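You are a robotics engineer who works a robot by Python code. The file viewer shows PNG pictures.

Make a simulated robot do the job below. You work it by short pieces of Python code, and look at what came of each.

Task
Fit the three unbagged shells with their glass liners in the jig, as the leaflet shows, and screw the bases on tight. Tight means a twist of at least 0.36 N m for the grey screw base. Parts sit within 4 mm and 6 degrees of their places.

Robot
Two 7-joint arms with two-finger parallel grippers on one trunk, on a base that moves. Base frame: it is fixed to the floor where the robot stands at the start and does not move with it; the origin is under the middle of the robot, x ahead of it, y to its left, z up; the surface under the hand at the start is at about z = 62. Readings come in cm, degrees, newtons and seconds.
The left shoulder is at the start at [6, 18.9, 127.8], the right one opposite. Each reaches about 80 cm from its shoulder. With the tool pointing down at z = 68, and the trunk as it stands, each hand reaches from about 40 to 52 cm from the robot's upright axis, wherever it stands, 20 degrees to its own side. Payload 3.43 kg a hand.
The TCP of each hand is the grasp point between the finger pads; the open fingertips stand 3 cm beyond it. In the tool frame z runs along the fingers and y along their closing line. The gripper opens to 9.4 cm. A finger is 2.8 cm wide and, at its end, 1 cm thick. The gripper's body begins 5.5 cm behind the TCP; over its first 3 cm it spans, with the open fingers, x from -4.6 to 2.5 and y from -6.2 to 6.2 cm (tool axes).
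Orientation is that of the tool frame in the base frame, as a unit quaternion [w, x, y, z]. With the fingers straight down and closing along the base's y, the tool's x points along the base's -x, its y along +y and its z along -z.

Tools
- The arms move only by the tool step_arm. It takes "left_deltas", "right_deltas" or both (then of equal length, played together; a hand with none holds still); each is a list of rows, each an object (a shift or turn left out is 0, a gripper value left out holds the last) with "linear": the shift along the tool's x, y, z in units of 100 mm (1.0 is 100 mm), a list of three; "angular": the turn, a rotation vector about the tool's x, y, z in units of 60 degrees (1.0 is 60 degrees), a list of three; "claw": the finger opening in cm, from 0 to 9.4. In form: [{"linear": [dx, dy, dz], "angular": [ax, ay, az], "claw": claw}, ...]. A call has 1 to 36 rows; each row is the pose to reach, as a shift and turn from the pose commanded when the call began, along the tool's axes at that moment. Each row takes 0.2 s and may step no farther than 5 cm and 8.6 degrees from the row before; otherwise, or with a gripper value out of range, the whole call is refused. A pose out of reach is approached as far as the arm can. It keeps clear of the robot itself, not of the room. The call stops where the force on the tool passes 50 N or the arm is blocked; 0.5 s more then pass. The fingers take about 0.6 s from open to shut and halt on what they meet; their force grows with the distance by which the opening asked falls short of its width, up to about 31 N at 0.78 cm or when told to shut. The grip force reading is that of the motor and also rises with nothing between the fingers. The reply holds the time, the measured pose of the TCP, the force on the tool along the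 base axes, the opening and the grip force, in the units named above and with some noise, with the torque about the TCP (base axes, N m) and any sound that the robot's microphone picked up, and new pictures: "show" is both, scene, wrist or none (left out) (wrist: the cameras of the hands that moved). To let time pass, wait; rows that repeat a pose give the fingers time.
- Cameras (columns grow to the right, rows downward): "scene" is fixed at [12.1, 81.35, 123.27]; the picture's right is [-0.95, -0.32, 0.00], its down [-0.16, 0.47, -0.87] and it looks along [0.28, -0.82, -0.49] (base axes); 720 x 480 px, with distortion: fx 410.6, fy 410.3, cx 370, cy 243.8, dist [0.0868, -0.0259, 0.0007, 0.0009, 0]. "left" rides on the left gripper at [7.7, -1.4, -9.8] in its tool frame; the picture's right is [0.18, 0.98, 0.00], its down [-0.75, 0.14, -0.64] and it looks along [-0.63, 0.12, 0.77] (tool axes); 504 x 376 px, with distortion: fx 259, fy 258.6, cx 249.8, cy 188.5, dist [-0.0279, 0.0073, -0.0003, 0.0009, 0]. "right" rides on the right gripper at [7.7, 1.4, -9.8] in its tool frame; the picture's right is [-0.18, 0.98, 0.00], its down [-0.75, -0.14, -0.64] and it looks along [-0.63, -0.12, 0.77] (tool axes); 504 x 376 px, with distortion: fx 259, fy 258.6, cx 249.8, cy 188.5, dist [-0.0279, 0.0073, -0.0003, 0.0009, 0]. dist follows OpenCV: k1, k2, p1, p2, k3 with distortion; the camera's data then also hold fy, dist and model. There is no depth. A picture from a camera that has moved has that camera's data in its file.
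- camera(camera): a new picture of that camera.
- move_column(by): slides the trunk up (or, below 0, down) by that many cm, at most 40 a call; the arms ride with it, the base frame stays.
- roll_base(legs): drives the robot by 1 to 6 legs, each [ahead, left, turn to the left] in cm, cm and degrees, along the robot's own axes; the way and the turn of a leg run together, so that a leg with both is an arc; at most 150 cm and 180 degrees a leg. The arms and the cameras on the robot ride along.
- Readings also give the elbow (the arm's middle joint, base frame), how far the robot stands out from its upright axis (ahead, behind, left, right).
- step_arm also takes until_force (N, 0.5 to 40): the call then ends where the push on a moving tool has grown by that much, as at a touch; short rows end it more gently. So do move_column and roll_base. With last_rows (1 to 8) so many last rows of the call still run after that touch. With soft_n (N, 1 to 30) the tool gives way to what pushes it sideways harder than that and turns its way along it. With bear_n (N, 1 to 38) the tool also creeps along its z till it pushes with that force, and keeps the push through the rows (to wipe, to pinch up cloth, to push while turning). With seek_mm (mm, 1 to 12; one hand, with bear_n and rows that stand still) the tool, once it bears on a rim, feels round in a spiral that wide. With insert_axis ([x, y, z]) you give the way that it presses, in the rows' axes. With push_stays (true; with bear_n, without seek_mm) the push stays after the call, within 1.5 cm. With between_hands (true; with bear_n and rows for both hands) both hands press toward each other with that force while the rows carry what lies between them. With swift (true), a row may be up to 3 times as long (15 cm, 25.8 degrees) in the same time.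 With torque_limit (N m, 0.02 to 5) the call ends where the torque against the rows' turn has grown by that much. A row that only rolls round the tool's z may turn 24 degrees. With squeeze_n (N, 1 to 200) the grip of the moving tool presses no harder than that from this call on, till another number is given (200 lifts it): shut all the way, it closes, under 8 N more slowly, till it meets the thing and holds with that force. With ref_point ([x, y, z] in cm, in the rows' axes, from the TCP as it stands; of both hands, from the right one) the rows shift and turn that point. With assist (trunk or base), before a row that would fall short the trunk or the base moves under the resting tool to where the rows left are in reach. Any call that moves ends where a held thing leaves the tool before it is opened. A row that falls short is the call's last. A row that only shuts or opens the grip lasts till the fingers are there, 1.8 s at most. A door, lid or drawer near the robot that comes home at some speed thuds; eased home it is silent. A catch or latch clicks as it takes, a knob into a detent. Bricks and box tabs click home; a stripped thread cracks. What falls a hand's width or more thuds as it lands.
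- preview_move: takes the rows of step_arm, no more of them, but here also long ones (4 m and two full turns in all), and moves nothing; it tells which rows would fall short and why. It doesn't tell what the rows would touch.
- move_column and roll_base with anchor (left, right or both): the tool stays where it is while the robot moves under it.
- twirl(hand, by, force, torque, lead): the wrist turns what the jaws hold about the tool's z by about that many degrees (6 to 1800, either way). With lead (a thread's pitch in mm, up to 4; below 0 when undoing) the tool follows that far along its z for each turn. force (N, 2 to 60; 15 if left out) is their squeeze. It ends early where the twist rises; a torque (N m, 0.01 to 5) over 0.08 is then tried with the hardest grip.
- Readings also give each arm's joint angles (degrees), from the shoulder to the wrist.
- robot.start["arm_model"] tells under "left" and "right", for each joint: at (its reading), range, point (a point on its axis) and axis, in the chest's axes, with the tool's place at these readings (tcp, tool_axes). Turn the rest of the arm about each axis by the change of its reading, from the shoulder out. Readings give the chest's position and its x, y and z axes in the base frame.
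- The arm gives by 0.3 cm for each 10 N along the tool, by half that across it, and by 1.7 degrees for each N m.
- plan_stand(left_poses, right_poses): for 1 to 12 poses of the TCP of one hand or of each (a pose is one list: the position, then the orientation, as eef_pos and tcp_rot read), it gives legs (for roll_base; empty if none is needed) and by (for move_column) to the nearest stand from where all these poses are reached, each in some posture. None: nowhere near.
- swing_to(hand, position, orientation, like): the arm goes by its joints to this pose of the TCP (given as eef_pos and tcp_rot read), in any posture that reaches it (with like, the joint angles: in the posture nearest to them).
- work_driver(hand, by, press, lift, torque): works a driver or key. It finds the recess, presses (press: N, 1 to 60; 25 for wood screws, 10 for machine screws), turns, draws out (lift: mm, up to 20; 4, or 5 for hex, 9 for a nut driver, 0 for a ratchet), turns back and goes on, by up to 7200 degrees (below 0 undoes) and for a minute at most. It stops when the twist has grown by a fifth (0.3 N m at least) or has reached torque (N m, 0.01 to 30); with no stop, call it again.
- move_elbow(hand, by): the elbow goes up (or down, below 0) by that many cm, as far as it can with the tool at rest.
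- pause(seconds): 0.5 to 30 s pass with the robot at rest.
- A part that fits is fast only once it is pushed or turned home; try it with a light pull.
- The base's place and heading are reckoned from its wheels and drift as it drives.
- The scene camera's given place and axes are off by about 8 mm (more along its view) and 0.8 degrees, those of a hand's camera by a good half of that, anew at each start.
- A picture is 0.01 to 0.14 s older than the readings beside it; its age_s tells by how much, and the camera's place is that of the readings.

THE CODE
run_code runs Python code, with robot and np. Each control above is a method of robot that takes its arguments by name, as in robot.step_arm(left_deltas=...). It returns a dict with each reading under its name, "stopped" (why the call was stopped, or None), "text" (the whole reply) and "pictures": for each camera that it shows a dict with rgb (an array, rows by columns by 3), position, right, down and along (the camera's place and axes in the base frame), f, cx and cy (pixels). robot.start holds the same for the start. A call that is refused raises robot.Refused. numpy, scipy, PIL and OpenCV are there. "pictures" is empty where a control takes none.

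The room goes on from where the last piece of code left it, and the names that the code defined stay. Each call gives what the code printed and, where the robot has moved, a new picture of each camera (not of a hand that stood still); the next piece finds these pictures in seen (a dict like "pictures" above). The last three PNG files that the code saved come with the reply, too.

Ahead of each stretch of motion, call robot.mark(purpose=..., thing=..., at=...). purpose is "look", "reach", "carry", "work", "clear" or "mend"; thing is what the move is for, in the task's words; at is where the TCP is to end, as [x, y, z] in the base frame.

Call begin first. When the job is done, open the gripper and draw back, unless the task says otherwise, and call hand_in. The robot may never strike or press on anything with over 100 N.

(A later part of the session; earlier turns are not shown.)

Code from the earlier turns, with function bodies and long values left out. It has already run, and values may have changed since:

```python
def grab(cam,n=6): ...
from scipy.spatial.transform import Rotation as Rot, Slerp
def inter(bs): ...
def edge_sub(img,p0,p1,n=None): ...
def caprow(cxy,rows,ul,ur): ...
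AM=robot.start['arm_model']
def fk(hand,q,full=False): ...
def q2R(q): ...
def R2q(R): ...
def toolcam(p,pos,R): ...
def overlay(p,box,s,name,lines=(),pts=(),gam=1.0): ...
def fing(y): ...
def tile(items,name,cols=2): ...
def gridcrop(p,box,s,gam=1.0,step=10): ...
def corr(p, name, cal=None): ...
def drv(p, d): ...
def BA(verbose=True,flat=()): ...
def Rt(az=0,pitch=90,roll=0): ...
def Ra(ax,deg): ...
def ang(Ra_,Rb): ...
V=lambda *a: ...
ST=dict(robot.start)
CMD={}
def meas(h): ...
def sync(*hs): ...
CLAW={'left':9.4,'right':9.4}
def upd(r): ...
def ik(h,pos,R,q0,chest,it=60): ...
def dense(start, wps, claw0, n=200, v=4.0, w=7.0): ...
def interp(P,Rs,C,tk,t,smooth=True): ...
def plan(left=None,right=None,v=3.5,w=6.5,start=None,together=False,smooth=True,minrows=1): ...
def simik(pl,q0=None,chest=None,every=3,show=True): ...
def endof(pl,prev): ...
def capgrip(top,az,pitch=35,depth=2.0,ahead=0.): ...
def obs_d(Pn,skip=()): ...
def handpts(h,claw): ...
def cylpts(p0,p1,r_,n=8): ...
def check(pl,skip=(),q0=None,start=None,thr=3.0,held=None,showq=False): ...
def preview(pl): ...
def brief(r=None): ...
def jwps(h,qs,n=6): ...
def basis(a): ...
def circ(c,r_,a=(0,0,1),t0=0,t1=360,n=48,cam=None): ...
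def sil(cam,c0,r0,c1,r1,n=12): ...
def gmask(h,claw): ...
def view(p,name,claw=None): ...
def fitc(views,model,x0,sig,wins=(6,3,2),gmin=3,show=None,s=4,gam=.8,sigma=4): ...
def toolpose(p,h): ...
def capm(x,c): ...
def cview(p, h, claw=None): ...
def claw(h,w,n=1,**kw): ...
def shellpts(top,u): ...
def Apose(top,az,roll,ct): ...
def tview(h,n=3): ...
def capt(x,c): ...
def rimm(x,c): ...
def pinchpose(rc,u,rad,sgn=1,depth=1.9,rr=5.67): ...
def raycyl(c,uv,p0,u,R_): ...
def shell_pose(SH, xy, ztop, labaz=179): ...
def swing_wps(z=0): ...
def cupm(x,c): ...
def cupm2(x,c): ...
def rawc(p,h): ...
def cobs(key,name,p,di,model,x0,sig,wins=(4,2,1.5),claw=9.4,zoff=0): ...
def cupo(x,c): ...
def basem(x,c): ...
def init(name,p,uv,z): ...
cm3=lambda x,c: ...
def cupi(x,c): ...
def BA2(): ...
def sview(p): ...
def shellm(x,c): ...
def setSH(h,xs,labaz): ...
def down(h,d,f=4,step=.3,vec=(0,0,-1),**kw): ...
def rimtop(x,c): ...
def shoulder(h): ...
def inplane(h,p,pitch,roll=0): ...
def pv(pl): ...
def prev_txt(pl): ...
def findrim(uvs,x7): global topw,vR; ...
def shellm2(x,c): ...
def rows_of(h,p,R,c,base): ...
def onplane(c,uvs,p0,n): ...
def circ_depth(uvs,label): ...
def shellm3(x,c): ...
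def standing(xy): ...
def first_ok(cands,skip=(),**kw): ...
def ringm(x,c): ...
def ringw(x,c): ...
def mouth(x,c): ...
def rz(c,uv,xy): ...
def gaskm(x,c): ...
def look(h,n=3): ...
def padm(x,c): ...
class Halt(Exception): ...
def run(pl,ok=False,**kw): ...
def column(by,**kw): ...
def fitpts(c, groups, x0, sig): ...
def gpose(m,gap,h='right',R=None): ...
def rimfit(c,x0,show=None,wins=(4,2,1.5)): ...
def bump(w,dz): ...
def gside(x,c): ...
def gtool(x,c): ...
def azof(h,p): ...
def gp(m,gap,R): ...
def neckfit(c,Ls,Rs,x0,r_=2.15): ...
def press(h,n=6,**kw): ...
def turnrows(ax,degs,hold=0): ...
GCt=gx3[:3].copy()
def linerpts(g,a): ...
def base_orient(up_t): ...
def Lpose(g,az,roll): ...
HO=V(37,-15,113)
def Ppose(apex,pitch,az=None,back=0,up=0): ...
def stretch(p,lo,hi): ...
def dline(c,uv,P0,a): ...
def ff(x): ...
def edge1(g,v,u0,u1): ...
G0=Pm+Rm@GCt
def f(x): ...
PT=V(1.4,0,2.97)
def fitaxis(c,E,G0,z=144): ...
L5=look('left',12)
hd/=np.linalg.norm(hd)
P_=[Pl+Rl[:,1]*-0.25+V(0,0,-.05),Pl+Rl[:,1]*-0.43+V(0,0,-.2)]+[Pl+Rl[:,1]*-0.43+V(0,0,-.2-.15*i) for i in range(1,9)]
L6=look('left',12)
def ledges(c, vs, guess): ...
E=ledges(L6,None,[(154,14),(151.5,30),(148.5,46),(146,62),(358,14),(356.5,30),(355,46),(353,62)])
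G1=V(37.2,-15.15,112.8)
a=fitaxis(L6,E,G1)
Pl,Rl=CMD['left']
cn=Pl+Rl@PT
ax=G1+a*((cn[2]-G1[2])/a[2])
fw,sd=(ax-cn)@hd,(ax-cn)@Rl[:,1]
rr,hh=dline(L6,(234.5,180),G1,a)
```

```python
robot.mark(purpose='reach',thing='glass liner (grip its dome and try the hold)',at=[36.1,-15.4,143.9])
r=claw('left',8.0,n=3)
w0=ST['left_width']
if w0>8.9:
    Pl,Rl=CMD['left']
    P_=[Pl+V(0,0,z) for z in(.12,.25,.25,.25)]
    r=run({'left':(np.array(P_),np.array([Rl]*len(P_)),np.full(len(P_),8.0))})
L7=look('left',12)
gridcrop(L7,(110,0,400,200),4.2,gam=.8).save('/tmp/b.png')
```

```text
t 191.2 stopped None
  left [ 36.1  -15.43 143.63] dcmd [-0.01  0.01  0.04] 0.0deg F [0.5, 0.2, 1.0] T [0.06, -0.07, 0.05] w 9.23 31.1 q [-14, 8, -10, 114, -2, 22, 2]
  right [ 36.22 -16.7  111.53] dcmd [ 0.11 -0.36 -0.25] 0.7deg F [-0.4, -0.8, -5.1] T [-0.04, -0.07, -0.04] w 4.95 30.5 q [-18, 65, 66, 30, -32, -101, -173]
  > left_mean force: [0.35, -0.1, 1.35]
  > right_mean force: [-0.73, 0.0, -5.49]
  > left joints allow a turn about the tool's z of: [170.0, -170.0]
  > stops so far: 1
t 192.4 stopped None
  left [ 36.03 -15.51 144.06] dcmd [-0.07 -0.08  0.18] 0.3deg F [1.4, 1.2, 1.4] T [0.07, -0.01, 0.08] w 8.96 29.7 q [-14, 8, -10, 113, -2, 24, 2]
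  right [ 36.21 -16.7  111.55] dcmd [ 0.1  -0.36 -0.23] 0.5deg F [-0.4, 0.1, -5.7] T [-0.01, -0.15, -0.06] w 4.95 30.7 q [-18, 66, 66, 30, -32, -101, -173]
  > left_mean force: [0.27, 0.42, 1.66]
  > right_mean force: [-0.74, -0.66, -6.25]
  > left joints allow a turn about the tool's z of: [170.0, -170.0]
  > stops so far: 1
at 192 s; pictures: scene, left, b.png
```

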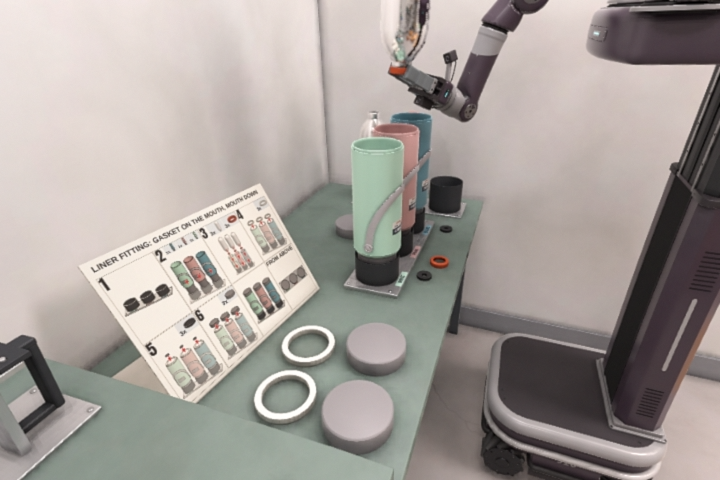

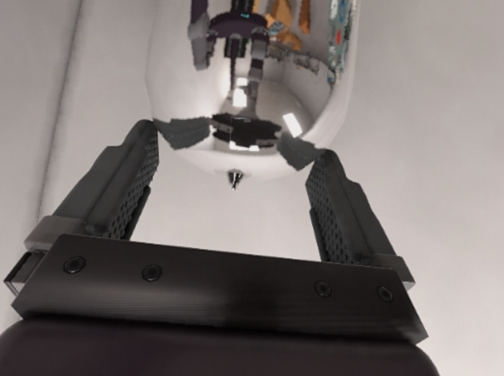

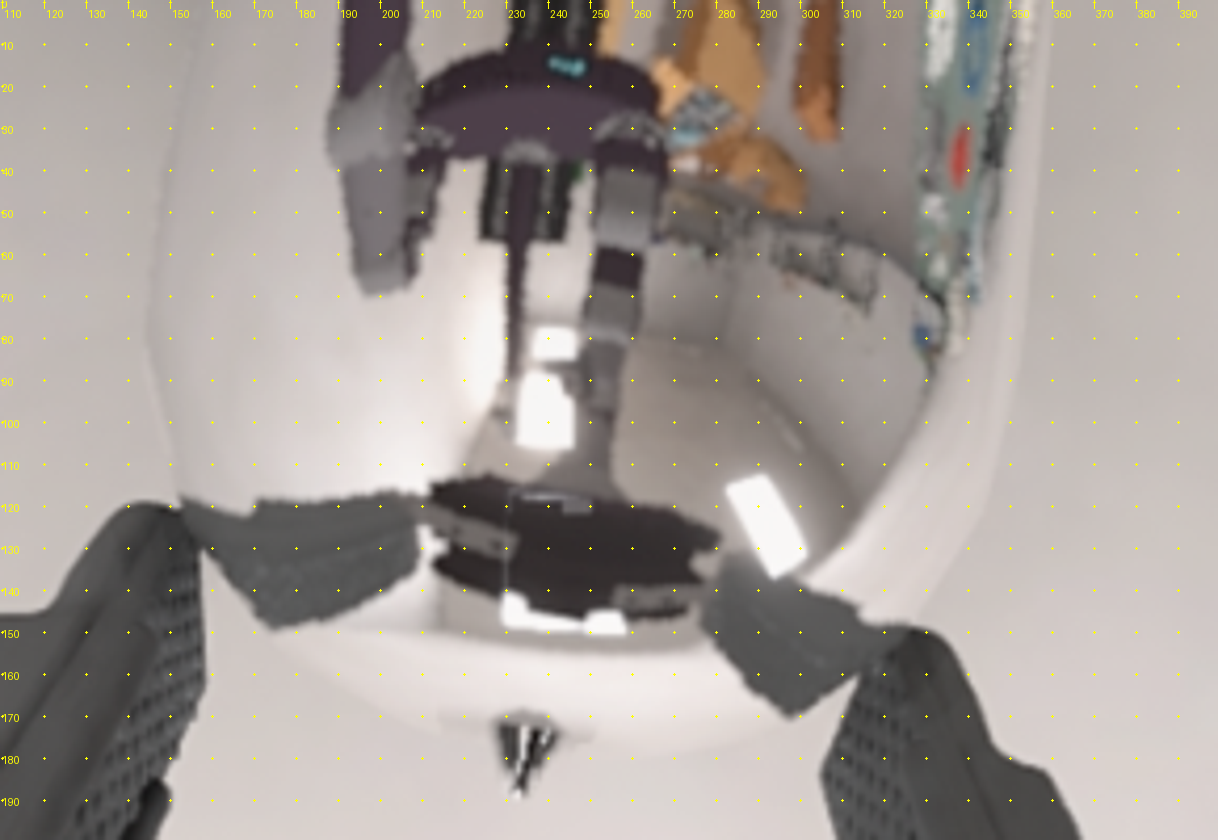

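```python
print(AM['right']['range'],AM['left']['range'])
ch0=np.array(ST['chest position']); qR=np.array(ST['right_joint angles'])
def Ipose(g,az,pitch,GC=V(-0.6,0,2.1)):
    R=Rt(az,pitch,180); return (np.array(g,float)-R@GC,R)
print(ang(Ipose(HO,52,-25.7)[1],CMD['right'][1]))
for y in(-20,-29,-36,-44):
  for az in(0,10,20,30):
    s=''
    for cz in(75,85,95,105):
        ch=ch0.copy(); ch[2]=cz
        q,ep,er=ik('right',*Ipose((22.5,y,62.9),az,0),qR,ch,120)
        s+=' | %s %.1f %.0f'%(q.round(0).astype(int),ep,er) if ep<.3 and er<1 else ' | -'
    print(y,az,s)
```

```text
[[-129.0, 129.0], [-18.0, 155.0], [-26.0, 95.0], [2.0, 147.0], [-164.0, 164.0], [-115.0, 55.0], [-172.0, 172.0]] [[-129.0, 129.0], [-18.0, 155.0], [-26.0, 95.0], [2.0, 147.0], [-164.0, 164.0], [-115.0, 55.0], [-172.0, 172.0]]
3.160672042029681
-20 0  | [ -68   41   24  127   69  -94 -169] 0.0 0 | [ -68   50   45  100   69  -95 -166] 0.0 0 | [ -68   69   47   78   69  -95 -166] 0.0 0 | [ -68   97   31   64   69  -94 -169] 0.0 0
-20 10  | [ -63   29   43  122   54  -98 -168] 0.0 0 | [ -63   38   66   91   54  -99 -168] 0.0 0 | [ -63   59   69   66   54  -99 -168] 0.0 0 | [ -63   90   51   52   54  -98 -169] 0.0 0
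-20 20  | [ -55   17   60  117   36 -101 -172] 0.0 0 | [ -55   31   77   88   36 -104 -170] 0.0 0 | [ -55   56   77   63   36 -104 -170] 0.0 0 | [ -55   86   63   44   36 -101 -172] 0.0 0
-20 30  | - | - | - | -
-29 0  | [ -56   16   62  119   57  -99 -166] 0.0 0 | [ -56   33   77   92   58 -101 -162] 0.0 0 | [ -56   58   77   67   58 -101 -162] 0.0 0 | [ -56   86   67   43   57  -99 -167] 0.0 0
-29 10  | [ -45    3   76  116   36 -103 -171] 0.0 0 | [ -45   31   81   93   38 -110 -165] 0.0 0 | [ -45   58   80   67   38 -110 -165] 0.0 0 | [ -45   85   77   35   37 -103 -170] 0.0 0
-29 20  | - | - | - | -
-29 30  | - | - | - | -
-36 0  | [ -35    2   79  119   37 -106 -168] 0.0 0 | [ -35   32   84   94   39 -114 -162] 0.0 0 | [ -35   59   82   68   39 -113 -162] 0.0 0 | [ -35   85   79   36   37 -106 -168] 0.0 0
-36 10  | - | - | - | -
-36 20  | - | - | - | -
-36 30  | - | - | - | -
-44 0  | - | - | - | -
-44 10  | - | - | - | -
-44 20  | - | - | - | -
-44 30  | - | - | - | -
at 192 s; pictures: none, as the robot has not moved
```

```python
for bx,by in((-26,-23.5),(-26,-15),(-26,-6)):
 for y in(-29,):
  for az in(-20,-10,0,10,20):
    s=''
    for cz in(88,96,104):
        ch=V(bx,by,cz); best=None
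        for q0 in(qR,[-30,50,60,80,40,-100,-165],[10,60,60,60,-30,-100,-165]):
            q,ep,er=ik('right',*Ipose((22.5,y,62.9),az,2),q0,ch,100)
            if ep<.3 and er<1 and (best is None or q[6]>best[6]): best=q
        s+=' | %s'%(best.round(0).astype(int)) if best is not None else ' | -'
    print(bx,by,y,az,s)
```

```text
-26 -23.5 -29 -20  | [ -44   68   19  102   64  -92 -172] | [ -44   83   18   88   64  -92 -172] | -
-26 -23.5 -29 -10  | [ -40   58   39   96   50  -96 -171] | [ -40   73   39   79   50  -95 -171] | [ -40   97   21   72   50  -95 -172]
-26 -23.5 -29 0  | [ -33   52   50   93   34 -100 -172] | [ -33   69   48   77   34 -100 -172] | [ -33   95   28   72   34 -100 -172]
-26 -23.5 -29 10  | [ -25   85   -9  132   17 -115 -172] | [ -25  100  -11  117   17 -114 -172] | -
-26 -23.5 -29 20  | - | - | -
-26 -15 -29 -20  | [ -30   53   47   93   51  -96 -170] | [ -30   69   47   76   51  -96 -170] | [ -30   91   35   64   50  -95 -171]
-26 -15 -29 -10  | [ -23   46   61   88   34 -100 -172] | [ -23   65   58   72   34 -100 -172] | [ -23   89   42   63   34 -100 -172]
-26 -15 -29 0  | [ -14   68   25  115   16 -115 -172] | [ -14   86   18  104   16 -115 -172] | -
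-26 -15 -29 10  | - | - | -
-26 -15 -29 20  | - | - | -
-26 -6 -29 -20  | [  -9   47   59   90   30 -102 -172] | [  -9   65   58   73   30 -102 -172] | [  -9   90   40   66   30 -102 -172]
-26 -6 -29 -10  | - | - | -
-26 -6 -29 0  | - | - | -
-26 -6 -29 10  | - | - | -
-26 -6 -29 20  | - | - | [  29   81   84    4  -50  -81 -172]
at 192 s; pictures: none, as the robot has not moved
```

```python
sync('left','right')
Pr,Rr=CMD['right']; Gn=Pr+Rr@GCt; print('gasket',Gn,'tool z',Rr[:,2].round(3),'y',Rr[:,1].round(3))
def swing(deg,dz=0):
    ax=Rr[:,1]*V(1,1,0); ax/=np.linalg.norm(ax)
    R=Rot.from_rotvec(-ax*np.radians(deg)).as_matrix()@Rr; return (Gn+V(0,0,dz)-R@GCt,R)
print(swing(27)[1].round(2))
pl=plan(right=[swing(d) for d in(9,18,27)],v=1.5,w=3); check(pl,showq=2); print(prev_txt(pl)[:400])
for daz in(0,10,20,30):
    R=Ra('z',daz)@swing(27)[1]; q,ep,er=ik('right',Gn-R@GCt,R,qR,ch0,120); print(daz,q.round(0),round(ep,2),round(er,1))
```

```text
gasket [ 37.22 -15.34 112.72] tool z [0.54 0.72 0.44] y [ 0.79 -0.62  0.06]
[[-0.03  0.8   0.6 ]
 [ 0.04 -0.6   0.8 ]
 [ 1.    0.05 -0.01]]
right 0 [ 36. -17. 112.] [ -17.   64.   74.   20.  -32.  -97. -171.] 0.0 0.0
right 2 [ 36. -17. 112.] [ -17.   56.   79.   23.  -34.  -92. -171.] 0.0 0.0
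right 4 [ 36. -17. 112.] [ -16.   49.   82.   28.  -36.  -87. -171.] 0.0 0.0
right 6 [ 36. -17. 112.] [ -15.   42.   84.   33.  -38.  -82. -170.] 0.0 0.0
right 8 [ 36. -17. 112.] [ -15.   36.   84.   39.  -39.  -77. -170.] 0.0 0.0
right 10 [ 36. -17. 112.] [ -15.   32.   84.   43.  -40.  -73. -170.] 0.0 0.0
rows 11 ikerr {'right': [0.0, 0.0]} near {('Lhand', 'Rheld'): (-0.5, 0)}
every row is in reach
0 [ -15.   33.   82.   46.  -40.  -74. -170.] 0.0 0.0
10 [ -11.   39.   76.   43.  -55.  -76. -164.] 0.0 0.0
20 [  -8.   46.   66.   41.  -68.  -79. -158.] 0.0 0.0
30 [  -6.   54.   58.   35.  -80.  -83. -151.] 0.0 0.0
at 192 s; pictures: scene
```

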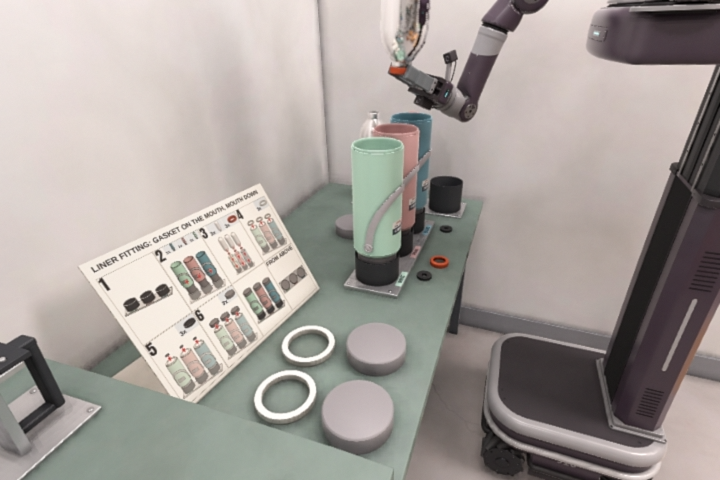

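```python
azn=np.degrees(np.arctan2(Rr[1,2],Rr[0,2])); print(azn)
for daz in(0,3,6):
    R=Rt(azn+daz,1,180); q,ep,er=ik('right',Gn-R@GCt,R,qR,ch0,120); print(daz,q.round(0),round(ep,2),round(er,1))
R=Rt(azn,1,180); plS=plan(right=[swing(9),(Gn-R@GCt,R)],v=1.5,w=3); print(prev_txt(plS)[:400])
robot.mark(purpose='mend',thing='glass liner (steady its top, the dome grip slipped)',at=[36.1,-15.4,143.6])
Pl,Rl=CMD['left']
P_=[Pl,Pl+V(0,0,-.1)]+[Pl+V(0,0,-.1-.12*i) for i in range(1,7)]
r=run({'left':(np.array(P_),np.array([Rl]*len(P_)),np.full(len(P_),9.4))},until_force=3)
r=claw('left',8.0,n=2,squeeze_n=9)
```

```text
53.390203997372
0 [ -15.   35.   77.   51.  -40.  -75. -169.] 0.0 0.0
3 [ -14.   36.   76.   50.  -45.  -76. -167.] 0.0 0.0
6 [ -12.   38.   74.   48.  -49.  -76. -165.] 0.0 0.0
every row is in reach
t 194.4 stopped stopped in row 7 (left hand): the force on the tool changed by as much as was asked; the commanded pose now lies on the row's line, as far along as the tool got
  left [ 36.07 -15.43 143.64] dcmd [0.04 0.08 0.4 ] 0.2deg F [-0.2, 0.0, 2.5] T [0.0, 0.02, 0.01] w 9.39 0.0 q [-14, 8, -10, 114, -2, 23, 2]
  right [ 36.14 -16.59 111.42] dcmd [-0.07  0.11 -0.13] 0.3deg F [0.2, 0.1, -4.5] T [-0.05, 0.08, -0.01] w 4.95 30.5 q [-18, 66, 66, 30, -32, -101, -173]
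  > left joints allow a turn about the tool's z of: [170.0, -170.0]
  > stops so far: 1
  > stopped in row 7 (left hand): the force on the tool changed by as much as was asked; the commanded pose now lies on the row's line, as far along as the tool got
t 195.2 stopped None
  left [ 36.06 -15.43 143.63] dcmd [-0.01  0.   -0.01] 0.2deg F [-0.2, -0.2, 0.5] T [0.03, -0.02, 0.01] w 9.37 8.2 q [-14, 8, -10, 114, -2, 23, 2]
  right [ 36.13 -16.58 111.41] dcmd [-0.08  0.12 -0.14] 0.3deg F [0.6, -0.5, -4.5] T [-0.03, 0.06, 0.02] w 4.95 30.9 q [-18, 66, 66, 30, -32, -101, -173]
  > left_mean force: [0.02, 0.04, 0.37]
  > right_mean force: [0.19, -0.33, -4.47]
  > left joints allow a turn about the tool's z of: [170.0, -170.0]
  > stops so far: 1
at 195 s; pictures: scene, left
```

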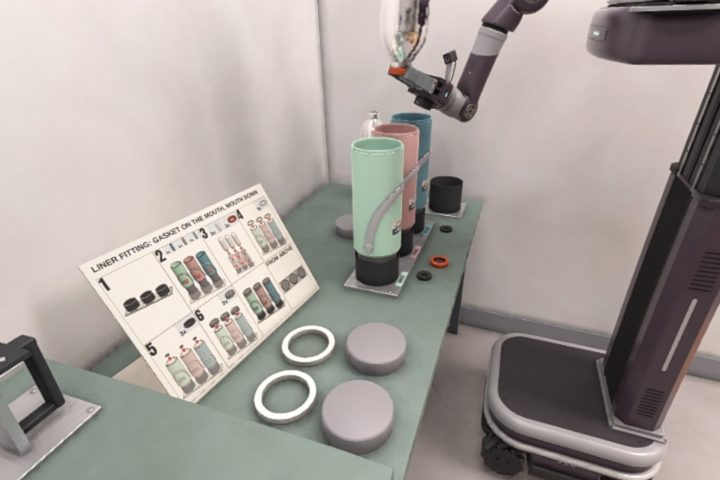

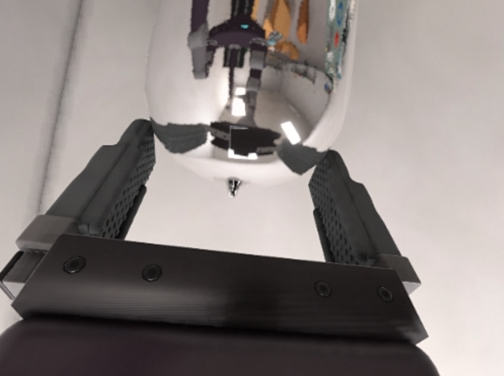

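```python
sync('right'); Pr,Rr=CMD['right']; Gn=Pr+Rr@GCt
R=Rt(azn,1,180); plS=plan(right=[swing(9),(Gn-R@GCt,R)],v=1.5,w=3)
robot.mark(purpose='mend',thing='glass liner (level the grip on its gasket)',at=[float(x) for x in plS['right'][0][-1]])
r=run(plS,until_force=8)
R3=look('right',8); L8=look('left',8)
tile([gridcrop(R3,(100,0,380,230),3),gridcrop(L8,(110,0,400,230),3)],'/tmp/c.png',2)
S3=sview(grab('scene',12)); gridcrop(S3,(360,0,480,110),8).save('/tmp/d.png')
```

```text
t 197.8 stopped None
  left [ 35.97 -15.52 143.65] dcmd [-0.09 -0.09  0.02] 0.4deg F [1.1, -0.4, 0.1] T [0.04, -0.01, 0.04] w 9.25 7.8 q [-14, 8, -10, 114, -2, 22, 2]
  right [ 35.81 -16.85 112.34] dcmd [-0.11 -0.    0.03] 0.6deg F [-1.7, -0.4, -4.1] T [-0.15, -0.34, 0.06] w 4.96 30.6 q [-16, 35, 77, 50, -40, -75, -169]
  > right joints allow a turn about the tool's z of: [350.0, -10.0]
  > stops so far: 1
at 198 s; pictures: scene, right, c.png, d.png
```

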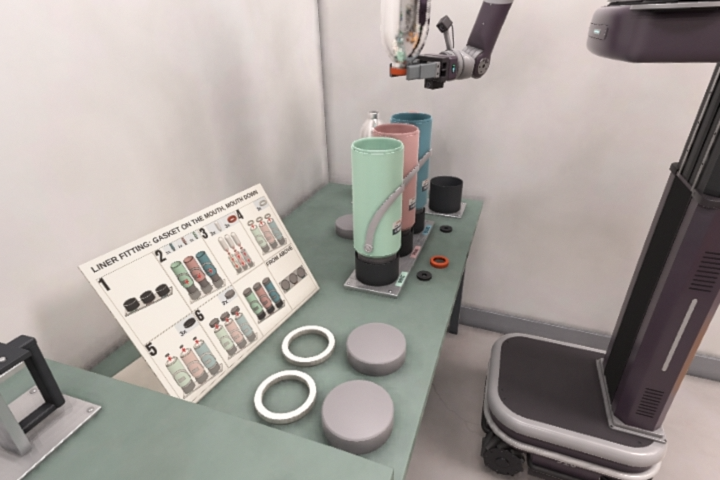

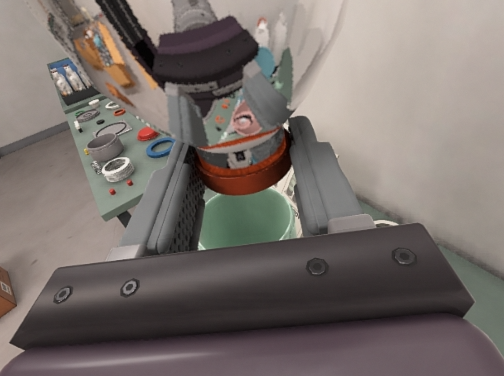

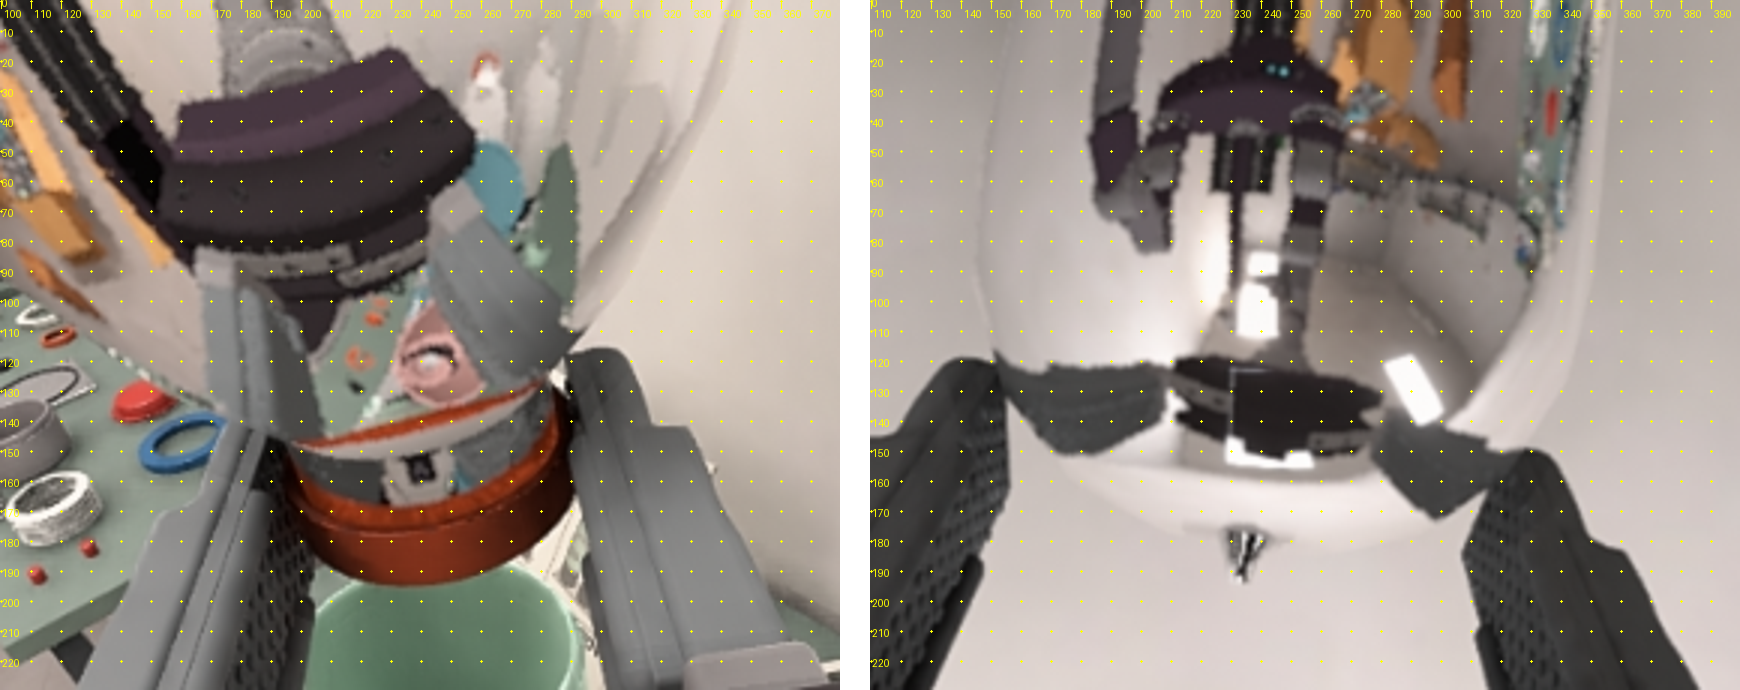

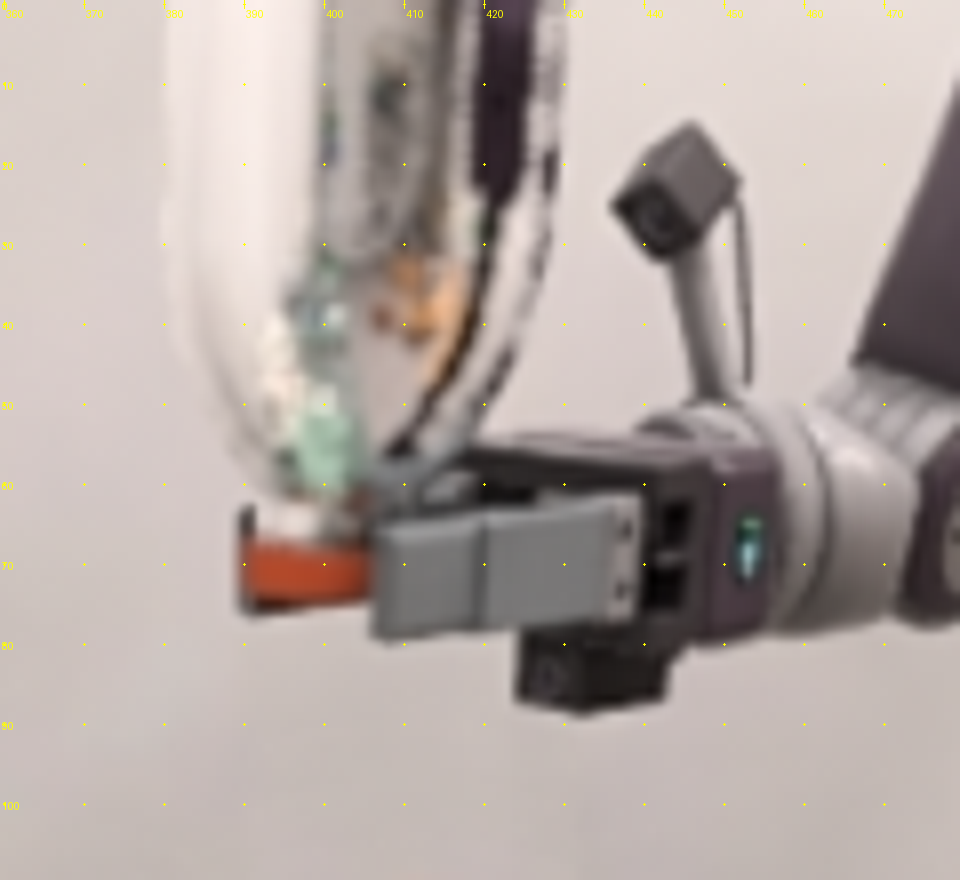

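```python
T3=tview('right',10)
def gk(x,c):
    a=V(1,x[3],x[4]); a/=np.linalg.norm(a); C=V(*x[:3])
    return [circ(C+a*.6,2.5,a,-62,62,24,cam=c),circ(C-a*.6,2.5,a,-55,55,24,cam=c)]
xg=fitc([T3],gk,np.array([0,0,2.0,0,0]),np.array([.5,.2,.4,.03,.03]),wins=(8,4,2),show='/tmp/a.png')
```

```text
fit [ 0.03  0.06  2.36 -0.08 -0.04] n 38 med 0.16 px
at 198 s; pictures: a.png
```

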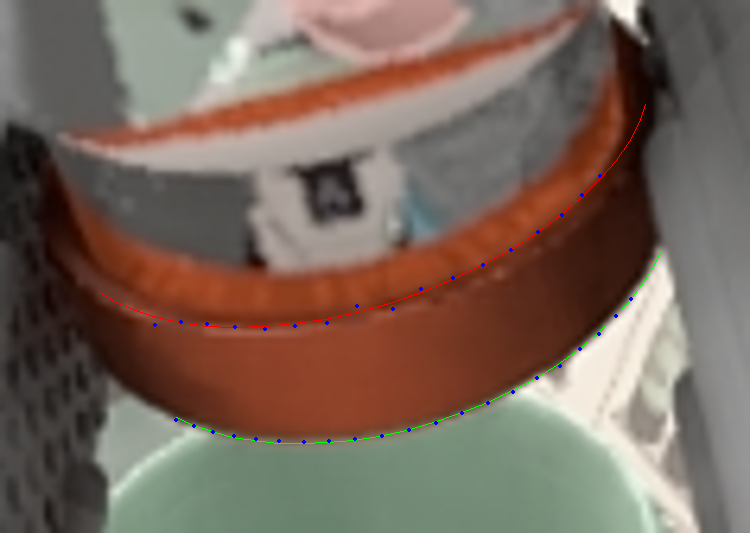

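```python
def gk2(x,c):
    a=V(1,x[3],x[4]); a/=np.linalg.norm(a); C=V(*x[:3])
    return [circ(C+a*.6,2.5,a,-80,80,30,cam=c),circ(C-a*.6,2.5,a,-70,70,30,cam=c),circ(C+a*.6,2.15,a,-80,80,30,cam=c),circ(C+a*1.65,2.15,a,-80,80,30,cam=c)]
x2=fitc([T3],gk,np.array([0,0,2.2,0,0]),np.array([.5,.2,.4,.001,.001]),wins=(8,4,2))
tile([overlay(T3,(175,105,305,205),7,None,gk2(x2,T3),gam=.7),overlay(T3,(175,105,305,205),7,None,gk2(xg,T3),gam=.7)],'/tmp/a.png',2)
```

```text
fit [-0.14 -0.11  2.48 -0.   -0.  ] n 39 med 0.39 px
at 198 s; pictures: a.png
```

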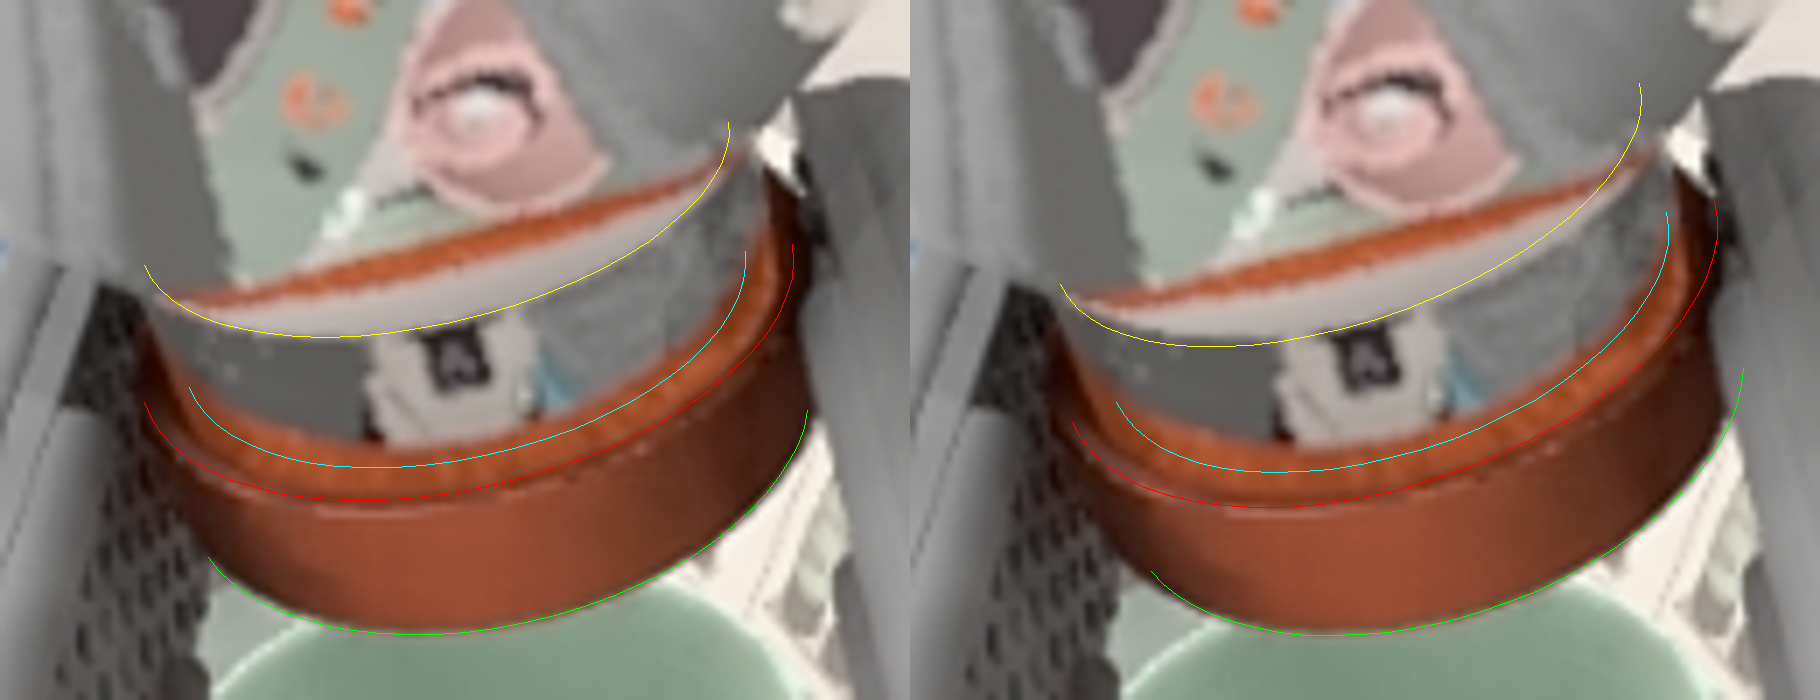

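```python
sync('right'); Pr,Rr=CMD['right']; print(CLAW)
P_=[Pr+V(0,0,z) for z in(0,.1,.22,.34,.46,.58,.7)]
r=run({'right':(np.array(P_),np.array([Rr]*len(P_)),np.full(len(P_),CLAW['right']))},squeeze_n=8,until_force=7)
r=claw('right',CLAW['right'],n=3,squeeze_n=200)
T4=tview('right',10); L8=look('left',8)
x2=fitc([T4],gk,np.array([-.6,0,2.3,0,0]),np.array([.5,.2,.4,.001,.001]),wins=(8,4,2))
tile([overlay(T4,(150,80,330,230),5,None,gk2(x2,T4),gam=.7),gridcrop(L8,(110,0,400,230),3)],'/tmp/c.png',2)
S3=sview(grab('scene',12)); gridcrop(S3,(360,0,480,110),8).save('/tmp/d.png')
```

```text
{'left': 8.0, 'right': 0.0}
t 199.7 stopped stopped in row 7 (right hand): the force on the tool changed by as much as was asked; the commanded pose now lies on the row's line, as far along as the tool got
  left [ 36.16 -15.43 143.93] dcmd [0.1 0.  0.3] 0.6deg F [0.4, 0.4, -0.6] T [0.03, 0.04, -0.02] w 9.24 8.2 q [-14, 8, -10, 114, -2, 22, 3]
  right [ 36.08 -16.72 112.7 ] dcmd [ 0.27  0.13 -0.34] 0.8deg F [0.2, 0.7, -5.0] T [-0.08, 0.08, -0.02] w 5.02 10.4 q [-16, 34, 77, 50, -40, -74, -169]
  > right joints allow a turn about the tool's z of: [350.0, -10.0]
  > stops so far: 1
  > stopped in row 7 (right hand): the force on the tool changed by as much as was asked; the commanded pose now lies on the row's line, as far along as the tool got
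t 200.4 stopped None
  left [ 36.15 -15.44 143.93] dcmd [ 0.09 -0.01  0.3 ] 0.5deg F [0.3, 0.4, -1.2] T [0.02, -0.03, -0.03] w 9.24 7.7 q [-14, 8, -10, 114, -2, 22, 3]
  right [ 35.91 -16.88 112.48] dcmd [-0.17 -0.16 -0.22] 0.3deg F [-0.9, 0.0, -3.6] T [-0.23, 0.1, -0.06] w 4.95 29.7 q [-16, 34, 77, 50, -40, -75, -169]
  > left_mean force: [0.17, -0.44, -0.36]
  > right_mean force: [0.11, 0.36, -3.7]
  > right joints allow a turn about the tool's z of: [350.0, -10.0]
  > stops so far: 1
fit [-0.61 -0.14  2.95 -0.   -0.  ] n 39 med 0.25 px
at 200 s; pictures: scene, right, c.png, d.png
```

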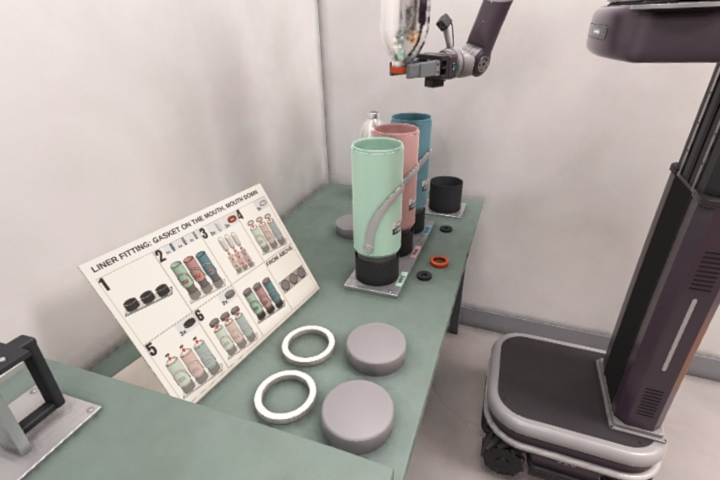

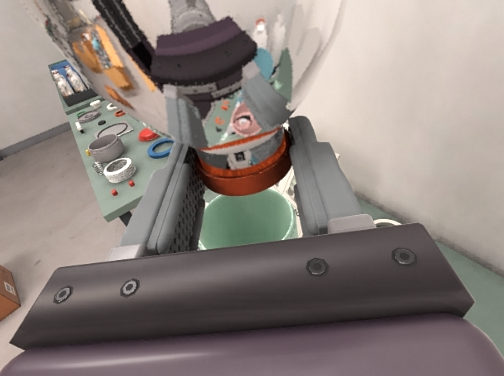

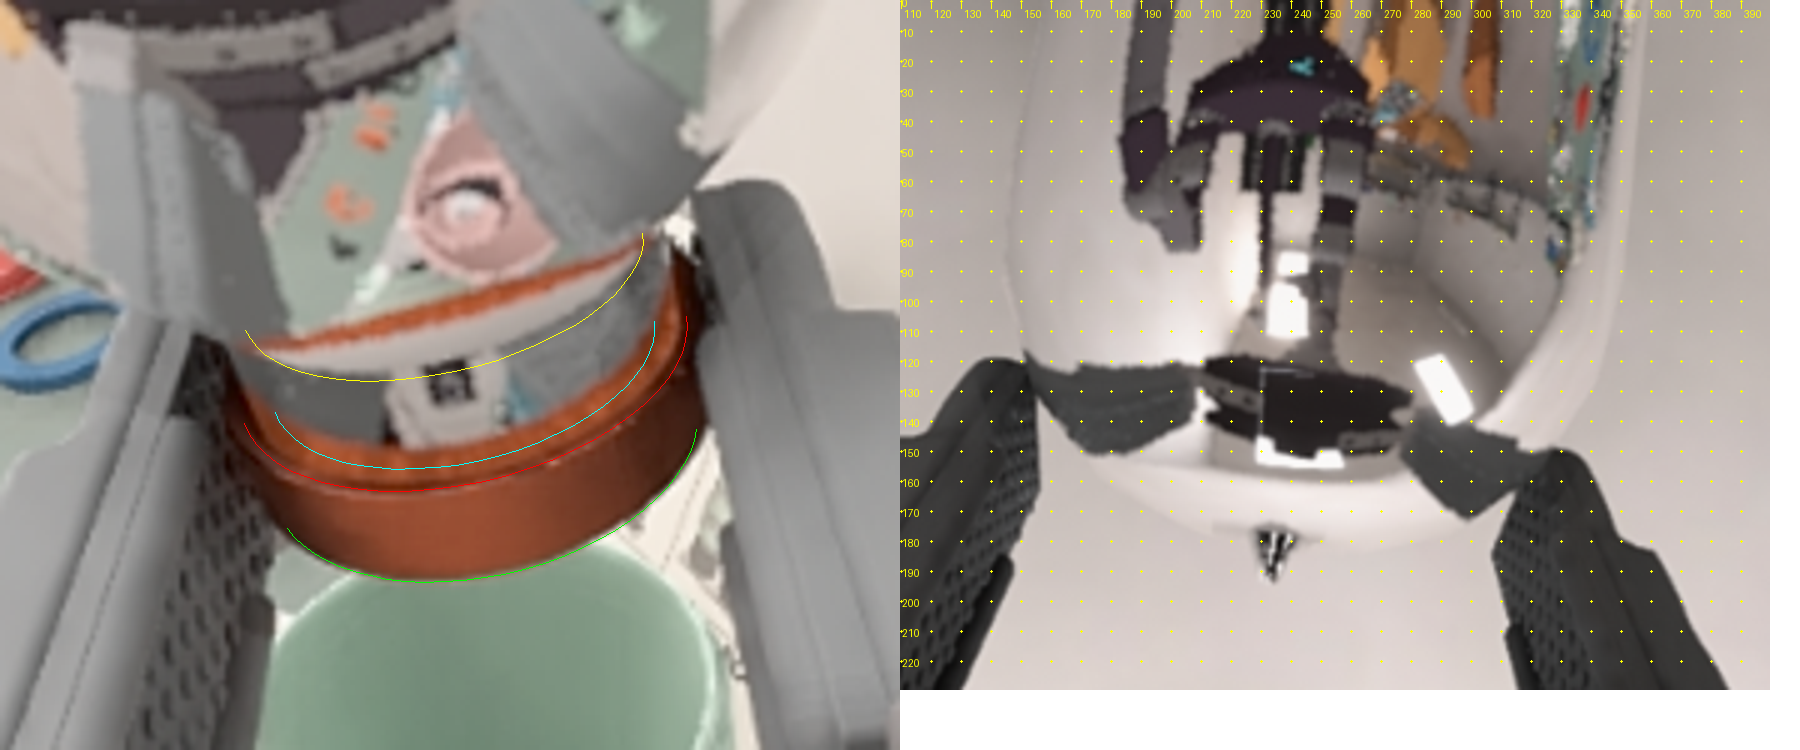

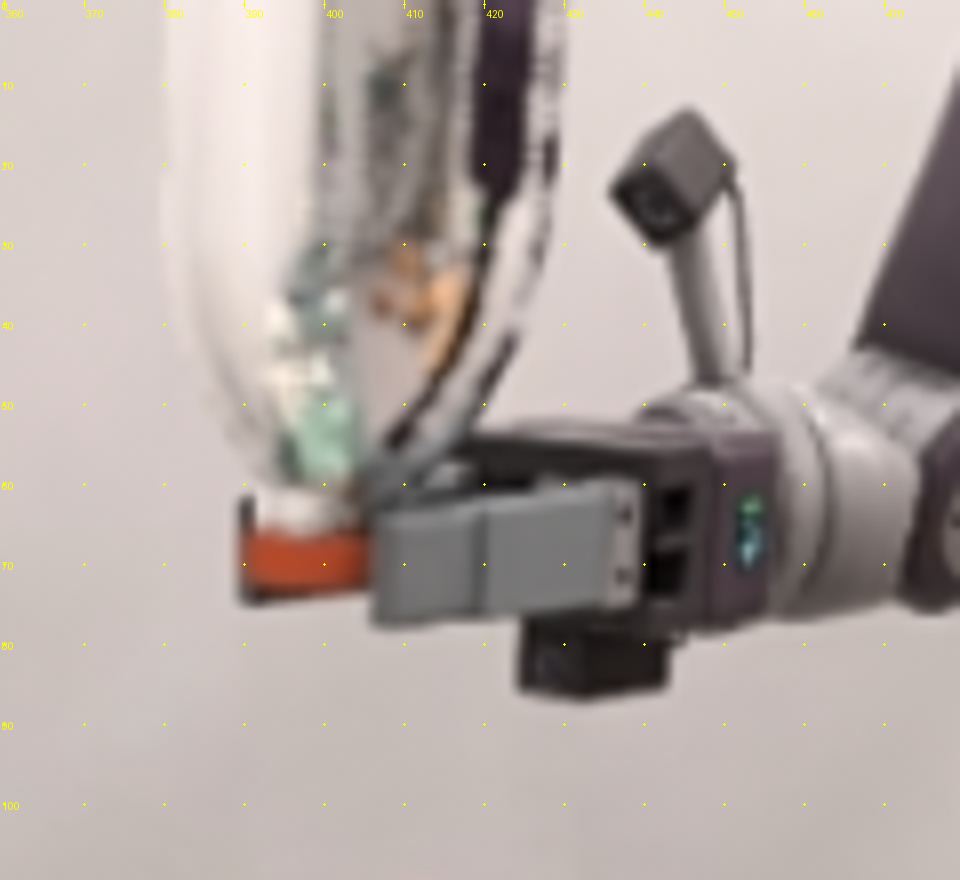

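```python
sync('left','right'); Pl,Rl=CMD['left']
robot.mark(purpose='clear',thing='glass liner (left hand lets go of the dome)',at=[33.5,-12.0,146.0])
t1=Ppose(V(37.2,-15.6,143.5),45,az=-30,back=3.0,up=0.5)
pl=plan(left=[(Pl+V(0,0,.5),Rl,9.4),(Pl+V(-.3,.1,2.3),Rl,9.4),t1+(8.2,)],v=1.5,w=5)
r=run(pl,squeeze_n=200)
L9=look('left',16)
gridcrop(stretch(L9,140,225),(130,0,390,200),4.6).save('/tmp/a.png')
```

```text
t 202.1 stopped None
  left [ 33.6  -13.33 147.14] dcmd [-0.04  0.21  0.05] 0.3deg F [0.0, -0.3, -0.2] T [0.0, -0.02, -0.02] w 8.27 0.1 q [-3, 4, -11, 113, 33, 36, -47]
  right [ 35.9  -16.87 112.46] dcmd [-0.01  0.01 -0.02] 0.4deg F [-0.1, -0.1, -3.4] T [-0.04, 0.03, -0.01] w 4.95 30.0 q [-16, 35, 77, 50, -40, -75, -169]
  > left joints allow a turn about the tool's z of: [120.0, -220.0]
  > stops so far: 1
at 202 s; pictures: scene, right, left, a.png
```

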